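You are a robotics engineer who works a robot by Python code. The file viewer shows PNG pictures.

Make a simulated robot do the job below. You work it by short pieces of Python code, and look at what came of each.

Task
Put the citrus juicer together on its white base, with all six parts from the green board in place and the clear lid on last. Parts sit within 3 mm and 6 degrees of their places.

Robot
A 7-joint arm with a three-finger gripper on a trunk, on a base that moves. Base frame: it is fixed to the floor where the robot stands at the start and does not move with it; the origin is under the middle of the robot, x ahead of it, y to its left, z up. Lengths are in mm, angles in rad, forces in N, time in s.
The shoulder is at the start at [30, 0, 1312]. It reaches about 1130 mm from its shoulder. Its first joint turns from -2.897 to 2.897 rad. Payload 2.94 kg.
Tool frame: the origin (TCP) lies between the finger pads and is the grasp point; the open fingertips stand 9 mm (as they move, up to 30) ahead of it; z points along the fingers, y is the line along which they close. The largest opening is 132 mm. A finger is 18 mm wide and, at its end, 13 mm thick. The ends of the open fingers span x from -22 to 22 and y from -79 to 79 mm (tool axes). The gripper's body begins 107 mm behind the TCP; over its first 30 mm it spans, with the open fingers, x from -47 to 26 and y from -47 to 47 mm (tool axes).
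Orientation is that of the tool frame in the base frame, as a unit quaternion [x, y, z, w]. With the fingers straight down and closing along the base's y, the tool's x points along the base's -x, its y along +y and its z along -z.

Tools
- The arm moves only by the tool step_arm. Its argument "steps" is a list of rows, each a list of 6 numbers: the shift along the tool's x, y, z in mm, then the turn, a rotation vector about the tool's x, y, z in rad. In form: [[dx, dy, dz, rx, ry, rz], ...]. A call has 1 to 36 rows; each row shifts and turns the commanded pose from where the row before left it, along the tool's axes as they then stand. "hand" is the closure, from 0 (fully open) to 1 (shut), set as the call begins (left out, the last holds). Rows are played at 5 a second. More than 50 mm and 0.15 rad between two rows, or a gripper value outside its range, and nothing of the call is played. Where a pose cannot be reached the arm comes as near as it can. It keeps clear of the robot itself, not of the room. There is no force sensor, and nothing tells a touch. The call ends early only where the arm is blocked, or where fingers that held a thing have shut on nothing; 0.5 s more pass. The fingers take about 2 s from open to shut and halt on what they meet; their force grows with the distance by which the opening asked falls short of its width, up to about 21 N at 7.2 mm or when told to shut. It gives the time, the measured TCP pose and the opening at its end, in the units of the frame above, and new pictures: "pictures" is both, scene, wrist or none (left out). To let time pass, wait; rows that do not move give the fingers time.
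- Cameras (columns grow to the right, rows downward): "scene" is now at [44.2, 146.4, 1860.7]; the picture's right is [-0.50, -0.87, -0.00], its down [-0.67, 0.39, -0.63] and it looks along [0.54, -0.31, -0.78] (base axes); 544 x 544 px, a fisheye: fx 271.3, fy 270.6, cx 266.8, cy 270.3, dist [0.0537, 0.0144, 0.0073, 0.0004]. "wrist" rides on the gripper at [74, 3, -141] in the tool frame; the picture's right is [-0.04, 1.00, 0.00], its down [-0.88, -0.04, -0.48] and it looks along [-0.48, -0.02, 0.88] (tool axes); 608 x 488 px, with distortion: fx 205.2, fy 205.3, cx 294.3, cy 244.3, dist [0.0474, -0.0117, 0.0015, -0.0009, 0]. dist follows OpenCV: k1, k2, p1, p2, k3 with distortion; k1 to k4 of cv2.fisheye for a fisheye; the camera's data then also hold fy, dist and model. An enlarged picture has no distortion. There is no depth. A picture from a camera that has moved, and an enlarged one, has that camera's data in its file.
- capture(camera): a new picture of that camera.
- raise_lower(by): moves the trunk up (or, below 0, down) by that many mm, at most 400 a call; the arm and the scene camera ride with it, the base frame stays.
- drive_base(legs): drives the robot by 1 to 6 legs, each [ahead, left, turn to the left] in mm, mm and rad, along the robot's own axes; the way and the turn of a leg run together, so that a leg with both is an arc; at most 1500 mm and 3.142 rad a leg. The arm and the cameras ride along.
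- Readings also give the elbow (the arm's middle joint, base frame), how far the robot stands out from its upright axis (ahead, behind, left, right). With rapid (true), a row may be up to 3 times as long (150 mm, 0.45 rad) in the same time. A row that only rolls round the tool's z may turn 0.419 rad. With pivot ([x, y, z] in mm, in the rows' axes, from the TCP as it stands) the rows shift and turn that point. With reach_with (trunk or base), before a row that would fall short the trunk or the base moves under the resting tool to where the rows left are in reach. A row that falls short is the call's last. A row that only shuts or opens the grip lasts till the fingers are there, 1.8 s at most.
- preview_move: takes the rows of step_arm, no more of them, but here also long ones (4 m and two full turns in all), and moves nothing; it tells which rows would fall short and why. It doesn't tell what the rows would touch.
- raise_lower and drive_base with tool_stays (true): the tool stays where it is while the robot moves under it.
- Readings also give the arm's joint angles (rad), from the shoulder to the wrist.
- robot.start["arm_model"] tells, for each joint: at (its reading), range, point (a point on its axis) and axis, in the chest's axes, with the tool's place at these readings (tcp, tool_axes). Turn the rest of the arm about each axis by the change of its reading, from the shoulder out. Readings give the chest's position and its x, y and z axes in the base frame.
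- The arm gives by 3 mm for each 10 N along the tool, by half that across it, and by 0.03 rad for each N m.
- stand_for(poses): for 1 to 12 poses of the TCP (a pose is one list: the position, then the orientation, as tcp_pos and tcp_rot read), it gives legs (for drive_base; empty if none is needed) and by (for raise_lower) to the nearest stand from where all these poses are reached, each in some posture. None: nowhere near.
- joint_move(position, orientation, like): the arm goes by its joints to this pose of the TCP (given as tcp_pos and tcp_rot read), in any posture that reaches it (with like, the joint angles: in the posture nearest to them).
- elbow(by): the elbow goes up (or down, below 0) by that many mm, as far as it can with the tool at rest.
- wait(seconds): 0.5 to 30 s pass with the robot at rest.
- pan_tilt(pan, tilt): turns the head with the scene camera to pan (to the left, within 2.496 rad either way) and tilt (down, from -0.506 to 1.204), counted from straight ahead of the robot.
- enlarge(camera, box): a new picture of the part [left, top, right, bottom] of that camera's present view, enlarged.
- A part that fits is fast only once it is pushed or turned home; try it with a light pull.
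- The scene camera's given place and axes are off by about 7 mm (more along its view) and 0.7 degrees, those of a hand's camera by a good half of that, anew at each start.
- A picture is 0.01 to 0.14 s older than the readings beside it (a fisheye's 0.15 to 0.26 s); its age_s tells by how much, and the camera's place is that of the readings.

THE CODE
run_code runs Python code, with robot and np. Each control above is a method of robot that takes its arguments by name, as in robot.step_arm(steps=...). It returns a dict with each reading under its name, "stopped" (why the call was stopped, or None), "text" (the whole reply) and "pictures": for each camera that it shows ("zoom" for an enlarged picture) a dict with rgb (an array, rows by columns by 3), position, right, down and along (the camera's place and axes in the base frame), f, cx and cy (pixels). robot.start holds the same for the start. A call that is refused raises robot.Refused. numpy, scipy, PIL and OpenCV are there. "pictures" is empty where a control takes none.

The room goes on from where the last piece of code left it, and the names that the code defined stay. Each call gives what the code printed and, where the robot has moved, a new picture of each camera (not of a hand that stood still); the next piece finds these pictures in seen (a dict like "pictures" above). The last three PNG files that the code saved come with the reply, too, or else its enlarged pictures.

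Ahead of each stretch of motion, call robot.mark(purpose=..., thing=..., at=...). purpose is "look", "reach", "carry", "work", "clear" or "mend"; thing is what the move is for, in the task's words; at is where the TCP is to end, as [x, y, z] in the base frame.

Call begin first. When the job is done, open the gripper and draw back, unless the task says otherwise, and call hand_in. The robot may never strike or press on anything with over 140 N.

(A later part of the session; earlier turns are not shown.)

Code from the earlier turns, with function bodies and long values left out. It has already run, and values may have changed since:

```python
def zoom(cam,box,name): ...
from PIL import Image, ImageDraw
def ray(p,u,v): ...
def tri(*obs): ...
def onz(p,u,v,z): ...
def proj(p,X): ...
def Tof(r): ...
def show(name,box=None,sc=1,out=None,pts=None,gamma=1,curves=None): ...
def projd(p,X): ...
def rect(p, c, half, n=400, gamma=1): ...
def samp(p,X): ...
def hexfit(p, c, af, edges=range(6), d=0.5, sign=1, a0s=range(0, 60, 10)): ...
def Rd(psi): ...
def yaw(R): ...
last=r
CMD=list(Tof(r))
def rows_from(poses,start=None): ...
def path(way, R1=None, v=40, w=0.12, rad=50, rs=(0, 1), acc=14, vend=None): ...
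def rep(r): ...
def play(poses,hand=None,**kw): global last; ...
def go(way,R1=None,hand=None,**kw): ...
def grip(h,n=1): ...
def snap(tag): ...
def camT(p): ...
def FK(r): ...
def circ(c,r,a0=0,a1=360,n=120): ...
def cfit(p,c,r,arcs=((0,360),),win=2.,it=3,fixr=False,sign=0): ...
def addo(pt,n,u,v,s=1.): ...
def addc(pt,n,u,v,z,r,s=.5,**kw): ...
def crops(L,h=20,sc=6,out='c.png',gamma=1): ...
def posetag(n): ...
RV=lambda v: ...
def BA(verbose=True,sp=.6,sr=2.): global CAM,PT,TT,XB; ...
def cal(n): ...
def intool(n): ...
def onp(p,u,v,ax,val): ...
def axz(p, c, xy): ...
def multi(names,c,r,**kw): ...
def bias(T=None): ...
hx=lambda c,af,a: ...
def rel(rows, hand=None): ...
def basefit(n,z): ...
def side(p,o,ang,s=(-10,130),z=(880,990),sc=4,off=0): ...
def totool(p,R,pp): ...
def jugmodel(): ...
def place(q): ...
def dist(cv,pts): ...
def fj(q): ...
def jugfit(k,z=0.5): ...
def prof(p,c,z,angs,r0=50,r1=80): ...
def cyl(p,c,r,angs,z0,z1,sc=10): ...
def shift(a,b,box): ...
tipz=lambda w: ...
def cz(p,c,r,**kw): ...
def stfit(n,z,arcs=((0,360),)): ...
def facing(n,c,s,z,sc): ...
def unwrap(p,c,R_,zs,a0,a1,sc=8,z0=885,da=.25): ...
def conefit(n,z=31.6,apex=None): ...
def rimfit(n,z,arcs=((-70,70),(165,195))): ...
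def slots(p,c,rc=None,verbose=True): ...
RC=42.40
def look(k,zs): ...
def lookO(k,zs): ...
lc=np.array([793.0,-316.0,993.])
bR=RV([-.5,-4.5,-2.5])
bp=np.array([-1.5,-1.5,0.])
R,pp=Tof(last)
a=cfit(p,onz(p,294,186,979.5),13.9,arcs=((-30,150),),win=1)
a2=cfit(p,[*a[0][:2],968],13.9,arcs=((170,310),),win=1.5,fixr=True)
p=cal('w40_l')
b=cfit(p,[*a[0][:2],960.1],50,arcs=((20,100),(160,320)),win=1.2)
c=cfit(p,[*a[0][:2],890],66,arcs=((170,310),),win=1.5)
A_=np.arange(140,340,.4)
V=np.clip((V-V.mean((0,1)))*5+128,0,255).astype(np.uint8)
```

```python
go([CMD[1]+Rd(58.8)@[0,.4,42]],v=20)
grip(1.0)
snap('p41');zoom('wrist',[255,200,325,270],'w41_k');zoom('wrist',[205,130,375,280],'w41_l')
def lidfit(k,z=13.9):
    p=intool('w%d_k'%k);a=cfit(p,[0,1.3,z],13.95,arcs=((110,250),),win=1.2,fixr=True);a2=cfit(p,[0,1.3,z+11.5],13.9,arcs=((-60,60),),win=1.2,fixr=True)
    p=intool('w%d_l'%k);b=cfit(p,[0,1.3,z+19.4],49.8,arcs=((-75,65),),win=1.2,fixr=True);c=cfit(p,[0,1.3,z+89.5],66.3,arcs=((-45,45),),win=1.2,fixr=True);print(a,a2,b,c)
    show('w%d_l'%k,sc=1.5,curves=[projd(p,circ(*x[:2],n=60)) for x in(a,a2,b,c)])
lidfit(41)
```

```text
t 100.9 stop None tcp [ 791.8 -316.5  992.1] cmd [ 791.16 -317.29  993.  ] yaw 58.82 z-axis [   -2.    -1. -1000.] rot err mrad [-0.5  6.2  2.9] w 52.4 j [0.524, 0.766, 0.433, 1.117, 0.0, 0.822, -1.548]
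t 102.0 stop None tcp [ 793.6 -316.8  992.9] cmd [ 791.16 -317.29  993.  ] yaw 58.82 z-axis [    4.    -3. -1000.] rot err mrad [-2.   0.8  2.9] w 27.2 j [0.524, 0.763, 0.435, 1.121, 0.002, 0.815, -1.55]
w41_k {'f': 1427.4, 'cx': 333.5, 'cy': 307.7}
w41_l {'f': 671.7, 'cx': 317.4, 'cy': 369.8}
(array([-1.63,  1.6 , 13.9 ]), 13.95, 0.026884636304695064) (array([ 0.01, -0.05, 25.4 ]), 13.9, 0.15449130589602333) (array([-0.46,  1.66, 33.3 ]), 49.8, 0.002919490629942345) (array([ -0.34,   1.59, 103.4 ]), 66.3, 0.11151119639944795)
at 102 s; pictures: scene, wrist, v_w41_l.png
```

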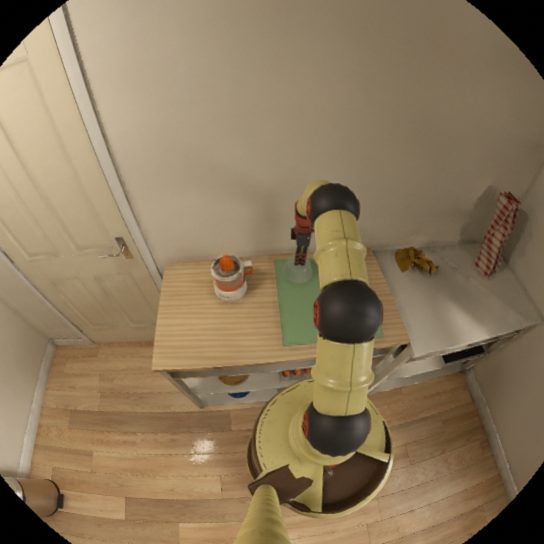

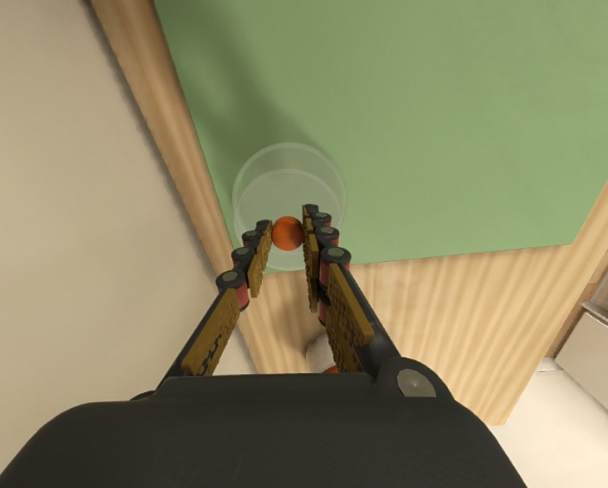

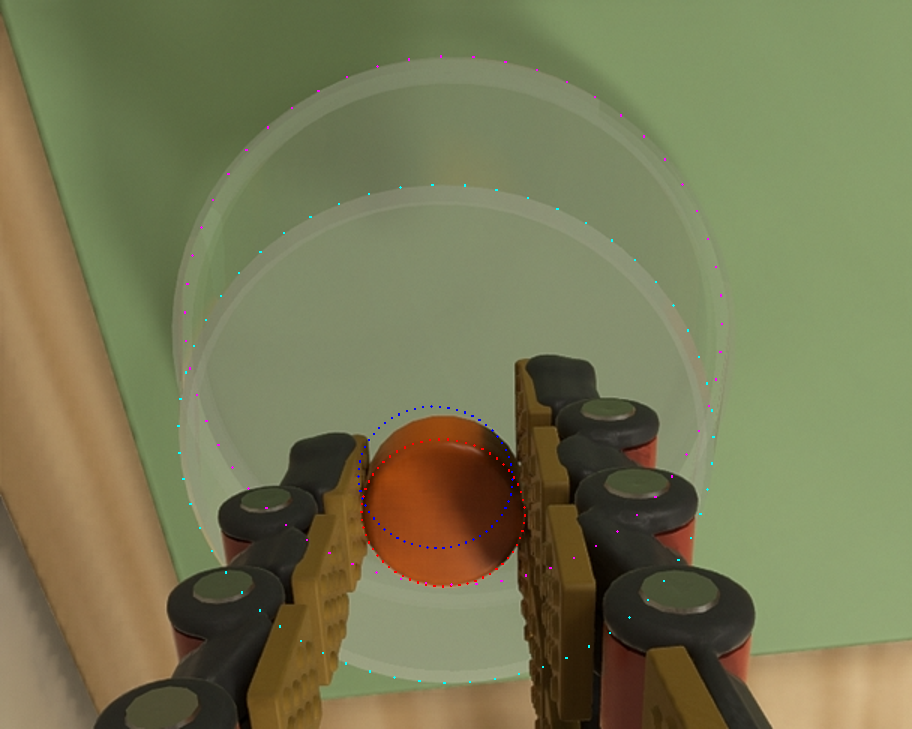

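```python
robot.mark(purpose='carry',thing='clear lid',at=[870,-15,1126])
bR=RV([1.5,-4,-2.5])
p0=CMD[1].copy()
go([p0+[0,0,222],[868.7,-15.8,1215],[868.7,-15.8,1150]],bR@Rd(58.8),rad=[115,32],rs=(.12,.95),v=40)
def lookL(k,zs):
    snap('p%d'%k);zoom('wrist',[255,200,325,270],'w%d_k'%k);zoom('wrist',[205,130,375,280],'w%d_l'%k);zoom('wrist',[228,130,352,235],'w%d_st'%k);zoom('scene',[195,232,265,302],'s%d_j'%k)
    lidfit(k);show('s%d_j'%k,sc=1.5);show('w%d_st'%k,sc=1.5)
    p=intool('w%d_st'%k);print('rim',cfit(p,[0,1.5,zs-20.3],57.5,arcs=((-70,70),),win=1.5,fixr=True,sign=1))
    try: slots(p,[-.3,2.,zs],RC)
    except Exception as e: print('slots',e)
lookL(42,136.5)
```

```text
t 106.2 stop None tcp [ 870.   -14.3 1149.7] cmd [ 868.7  -15.8 1150. ] yaw 58.82 z-axis [    2.    -3. -1000.] rot err mrad [-5.   2.   2.9] w 27.2 j [0.08, 0.55, 0.374, 1.201, -0.002, 1.012, -1.103]
w42_k {'f': 1427.4, 'cx': 333.5, 'cy': 307.7}
w42_l {'f': 671.7, 'cx': 317.4, 'cy': 369.8}
w42_st {'f': 961.8, 'cx': 323.7, 'cy': 529.7}
s42_j {'f': 2029.4, 'cx': 554.3, 'cy': 297.4}
(array([-1.65,  1.6 , 13.9 ]), 13.95, 0.030136530713093634) (array([-0.22,  0.12, 25.4 ]), 13.9, 0.16130829942782476) (array([-0.48,  1.69, 33.3 ]), 49.8, 0.06394529928723358) (array([  0.38,   2.27, 103.4 ]), 66.3, 0.36020029172774315)
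rim (array([ -0.38,   1.44, 116.2 ]), 57.5, 0.009793047040979275)
slots too many indices for array: array is 1-dimensional, but 2 were indexed
at 106 s; pictures: scene, wrist, v_w42_l.png, v_s42_j.png, v_w42_st.png
```

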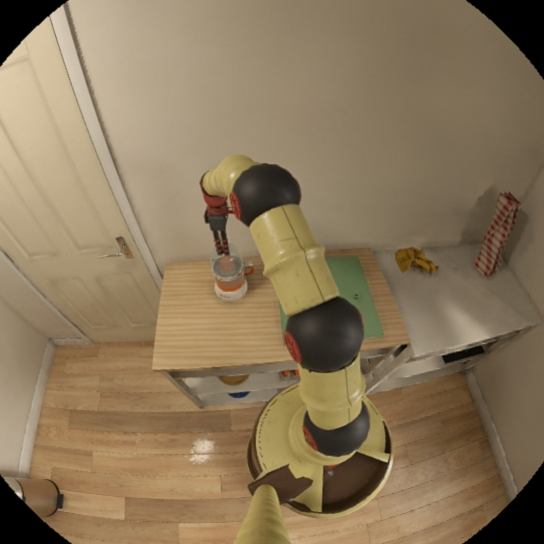

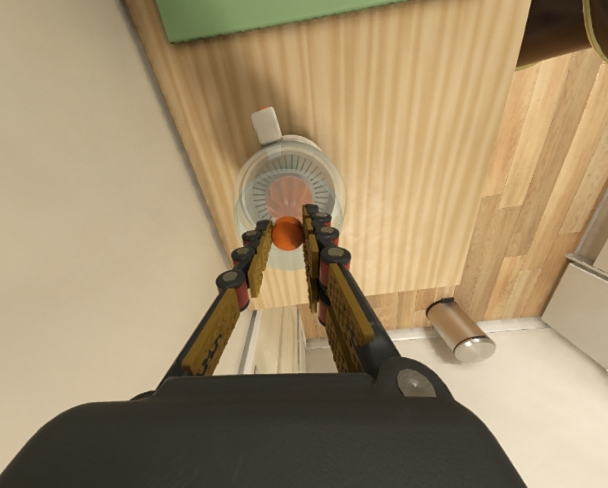

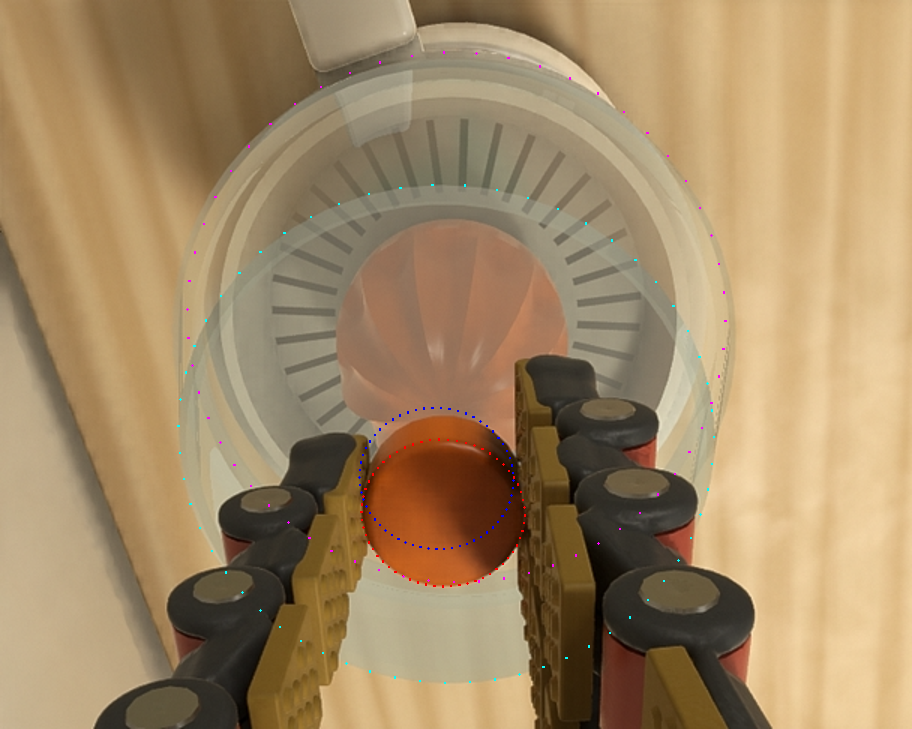

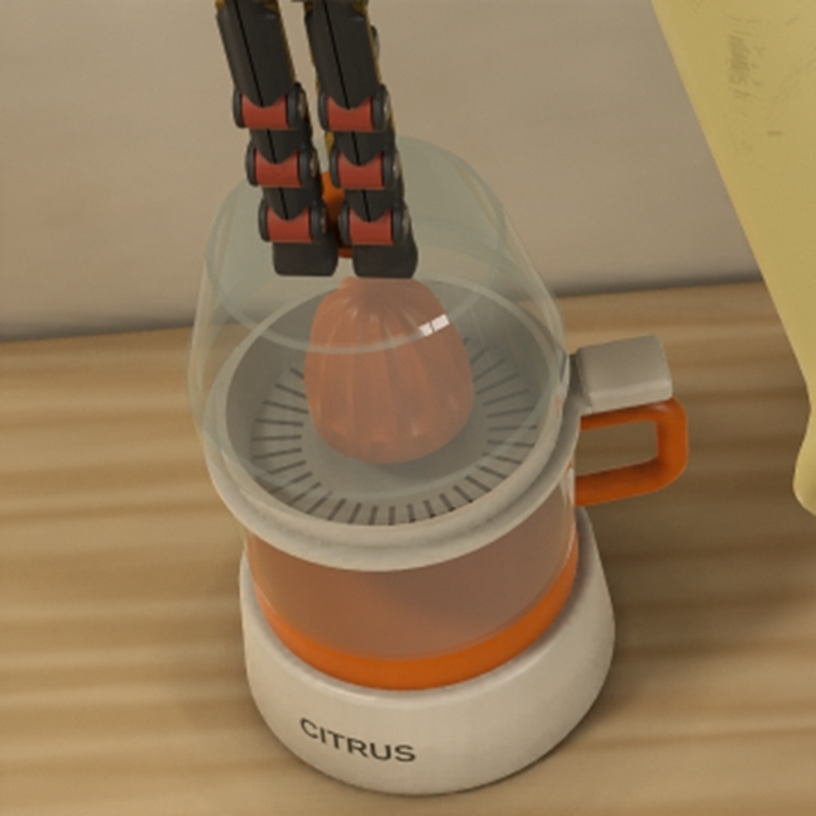

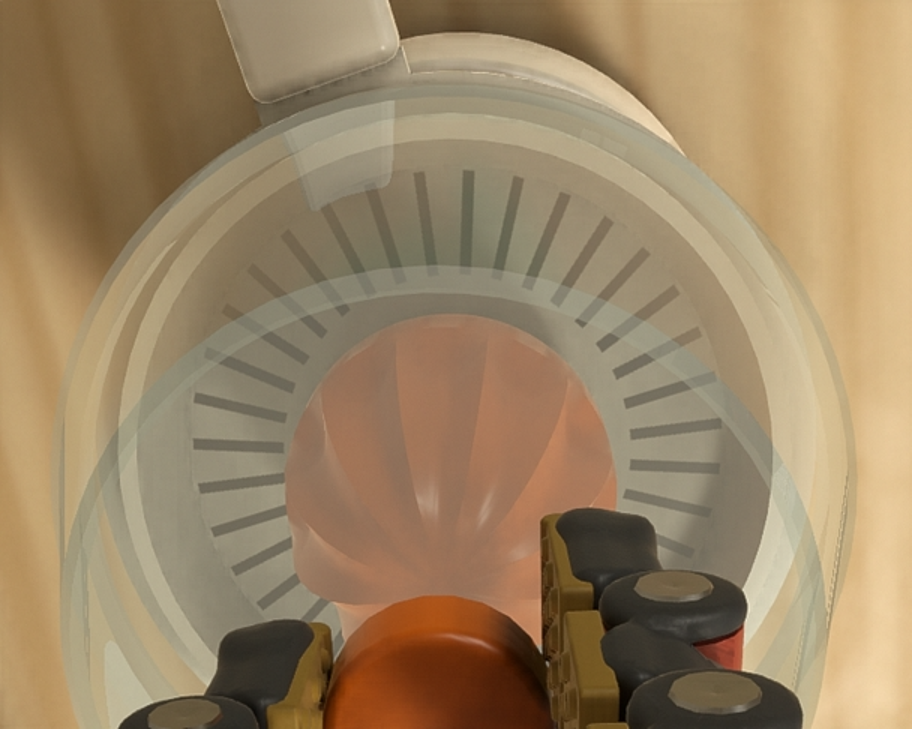

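```python
rel([[0,.1,-4],[0,.1,-6],[0,0,-6],[0,0,-5],[0,0,-4],[0,0,-3]])
lookL(43,112.5)
```

```text
t 107.6 stop None tcp [ 870.   -14.1 1127.1] cmd [ 868.7  -15.6 1122. ] yaw 58.82 z-axis [    2.    -3. -1000.] rot err mrad [-5.   2.   2.9] w 27.2 j [0.079, 0.572, 0.387, 1.197, -0.002, 0.977, -1.101]
w43_k {'f': 1427.4, 'cx': 333.5, 'cy': 307.7}
w43_l {'f': 671.7, 'cx': 317.4, 'cy': 369.8}
w43_st {'f': 961.8, 'cx': 323.7, 'cy': 529.7}
s43_j {'f': 2029.4, 'cx': 554.3, 'cy': 297.4}
(array([-1.64,  1.6 , 13.9 ]), 13.95, 0.03113413594356551) (array([-1.68,  1.55, 25.4 ]), 13.9, 0.04609626665011035) (array([-0.49,  1.69, 33.3 ]), 49.8, 0.05746357374029287) (array([  0.29,   2.35, 103.4 ]), 66.3, 0.22331363193917042)
rim (array([ 0.06,  1.31, 92.2 ]), 57.5, 0.06598506595462794)
slots too many indices for array: array is 1-dimensional, but 2 were indexed
at 108 s; pictures: scene, wrist, v_w43_l.png, v_s43_j.png, v_w43_st.png
```

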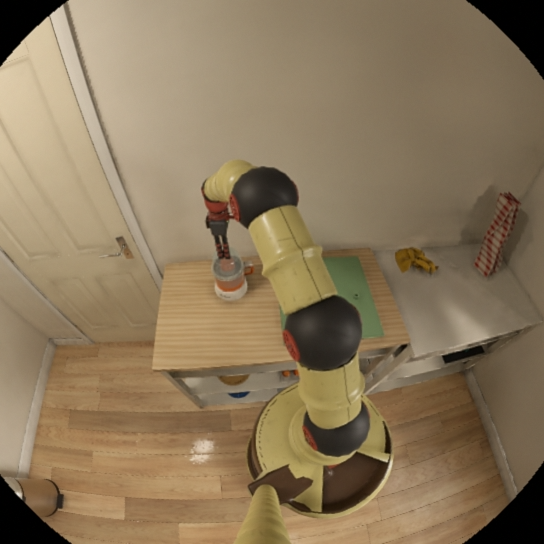

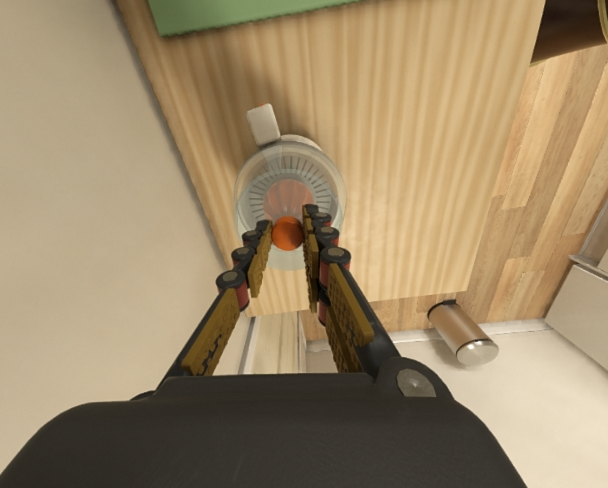

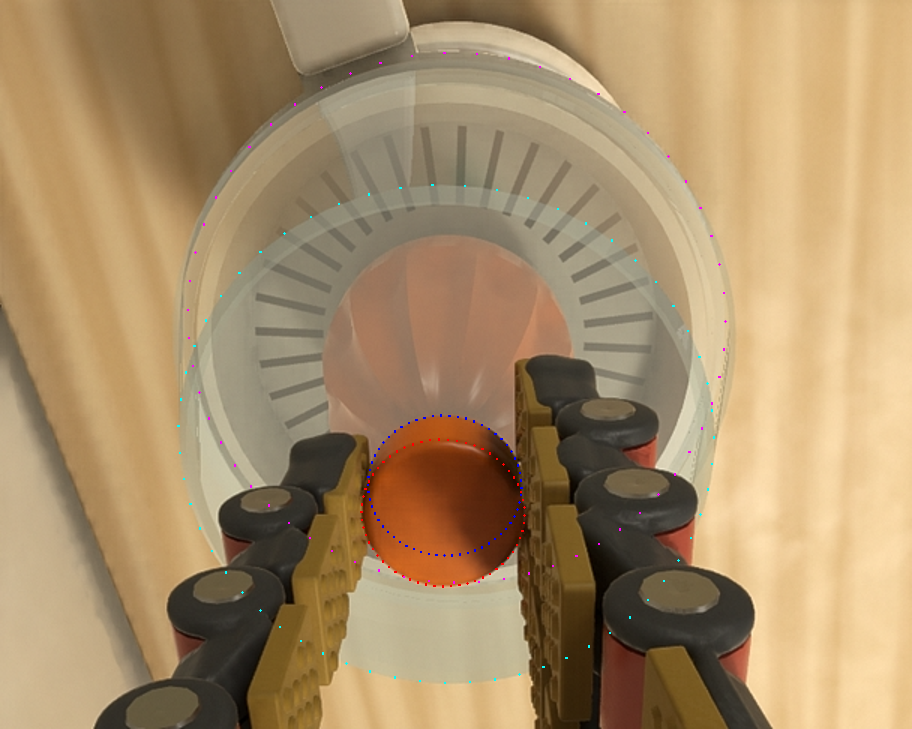

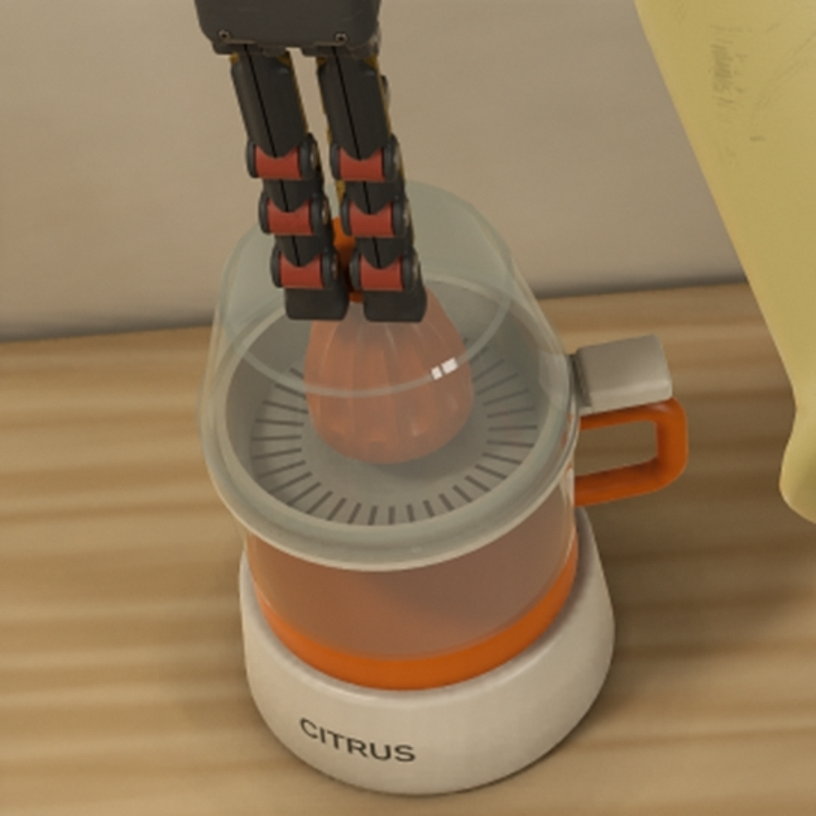

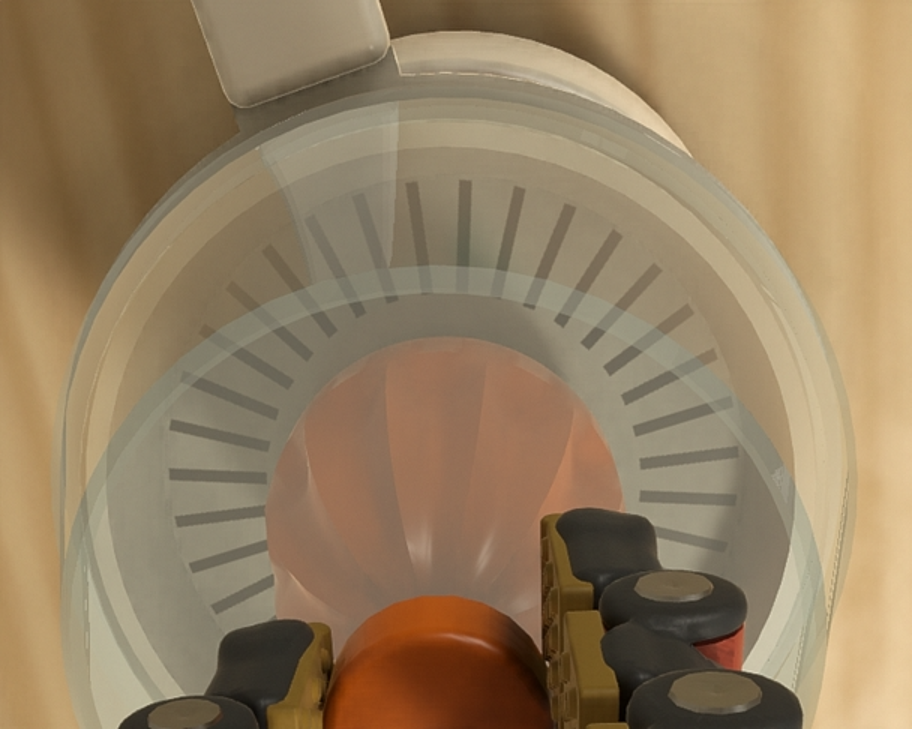

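```python
robot.mark(purpose='clear',thing='clear lid',at=[800,-60,1230])
p0=CMD[1].copy()
P=[(CMD[0],p0+[0,0,4.5])]*2
CMD[1]=p0+[0,0,4.5];P+=path([p0+[0,0,75],[800,-60,1230]],rad=35,v=30);CMD[1]=p0
play(P,hand=0.3)
snap('p44');zoom('scene',[207,243,252,288],'s44_j');zoom('wrist',[230,180,350,300],'w44_j');zoom('scene',[150,230,420,380],'s44_all')
show('s44_j',sc=1.5);show('w44_j',sc=1.4);show('s44_all')
```

```text
t 110.1 stop None tcp [ 802.1  -58.4 1230.5] cmd [ 800.  -60. 1230.] yaw 58.82 z-axis [    1.    -2. -1000.] rot err mrad [-3.2  3.   2.9] w 92.8 j [0.157, 0.33, 0.382, 1.365, 0.0, 1.058, -1.183]
s44_j {'f': 2029.4, 'cx': 554.3, 'cy': 308.8}
w44_j {'f': 835.5, 'cx': 321.0, 'cy': 260.8}
s44_all {'f': 482.0, 'cx': 229.6, 'cy': 198.7}
at 110 s; pictures: scene, wrist, v_s44_j.png, v_w44_j.png, v_s44_all.png
```

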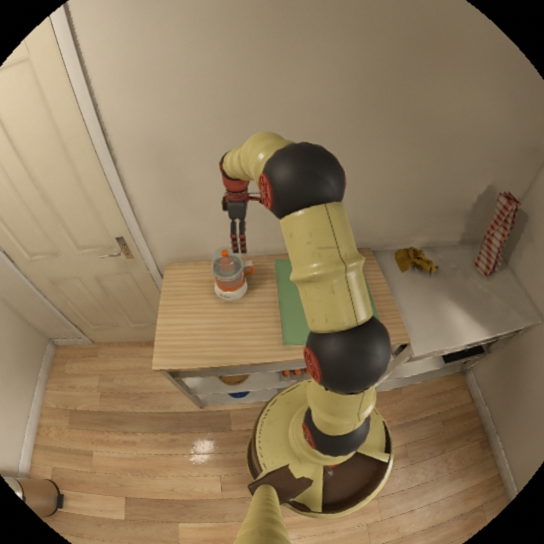

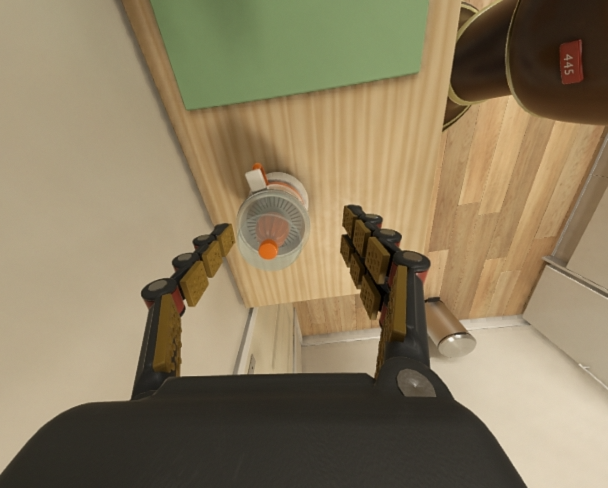

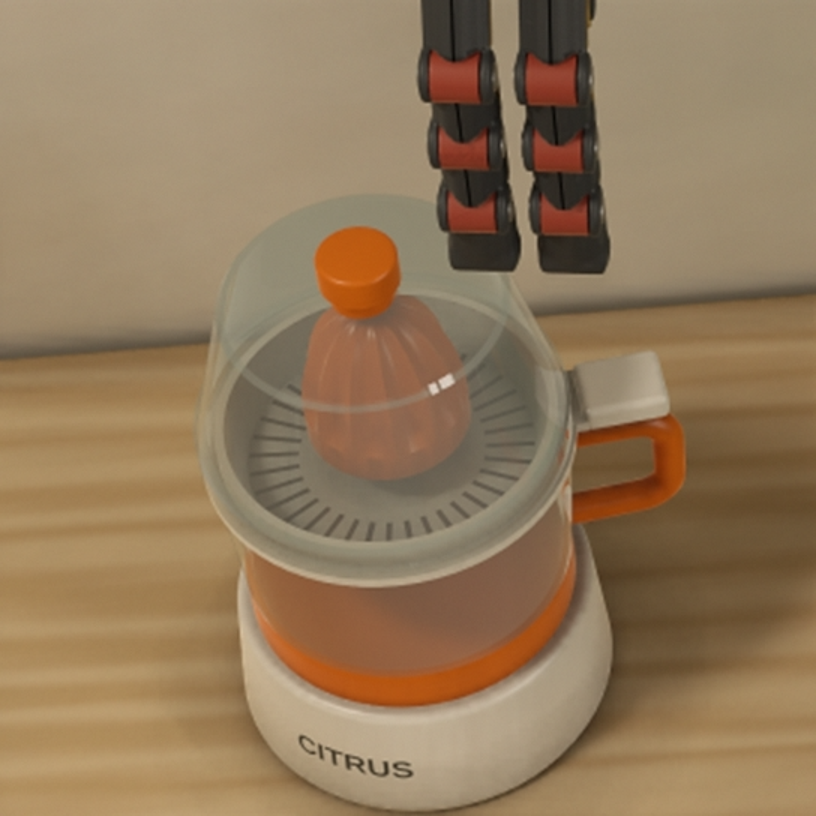

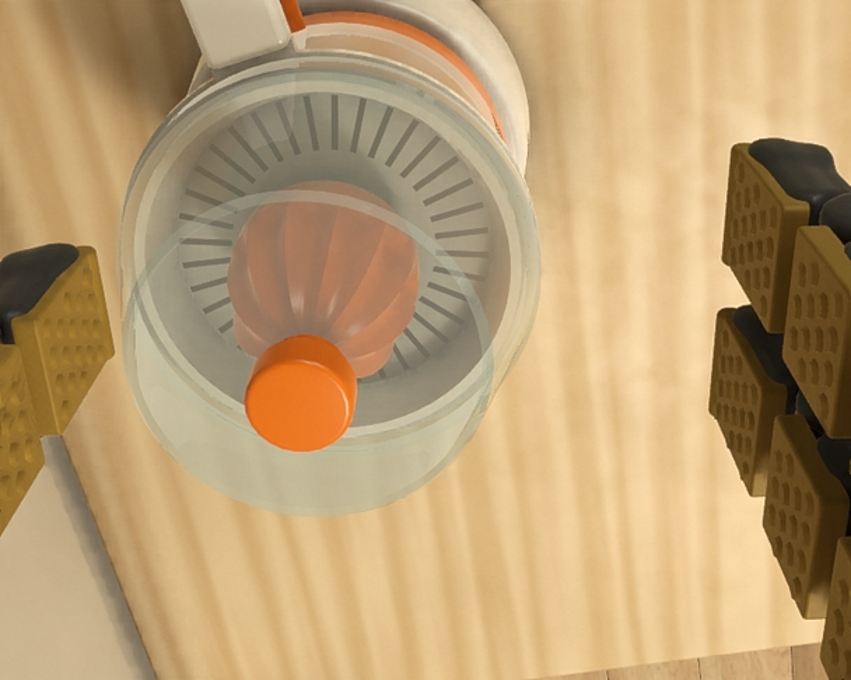

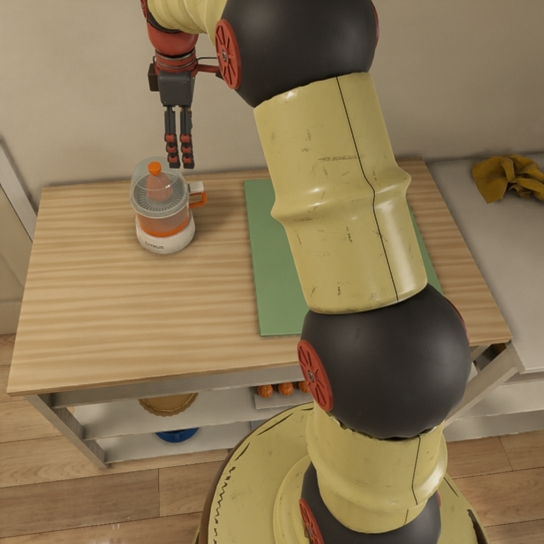

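```python
p=cal('s44_j');b=cfit(p,[869.4,-14.2,888],72,arcs=((100,240),),win=2,fixr=True)[0];print('base',b)
C_=[('jug foot',939.5,60.7,((100,240),)),('jug floor',958.7,61.05,((100,240),)),('flange',1020.6,67.7,((100,240),)),('cone foot',1030.9,29.1,((100,240),)),('lid top',1093.9,49.9,((-50,60),)),('knob',1113.3,13.95,((-80,70),))]
cv=[]
for n,z,r_,a in C_:
    c=cfit(p,[b[0],b[1],z],r_,arcs=a,win=2,fixr=True);print(n,(c[0]-b)[:2],round(c[2],2));cv.append(projd(p,circ([b[0],b[1],z],r_,*a[0],n=30)))
show('s44_j',(110,110,470,544),2.2,curves=cv)
```

```text
base [869.35 -13.59 888.  ]
jug foot [0.19 0.06] 0.01
jug floor [ 0.4  -0.14] 0.02
flange [ 1.49 -0.2 ] 0.13
cone foot [ 1.3  -1.03] 0.03
lid top [0.7  0.46] 0.24
knob [2.29 0.37] 0.11
at 110 s; pictures: v_s44_j.png
```

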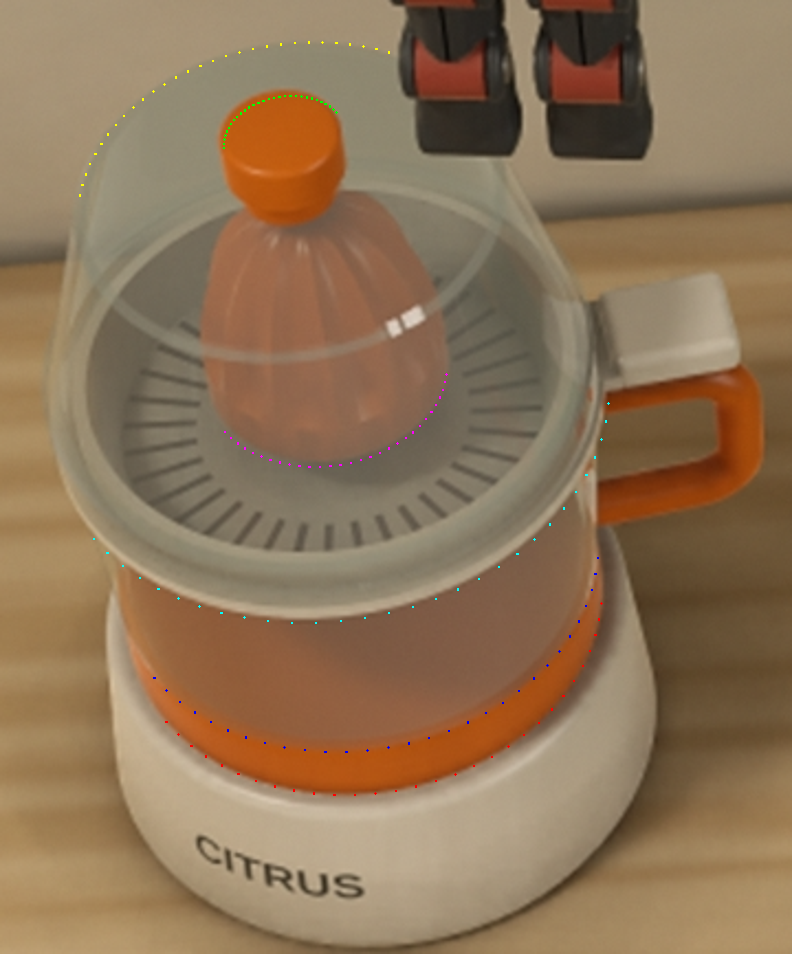

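Request:
hand_in()

```text
Handed in.
```

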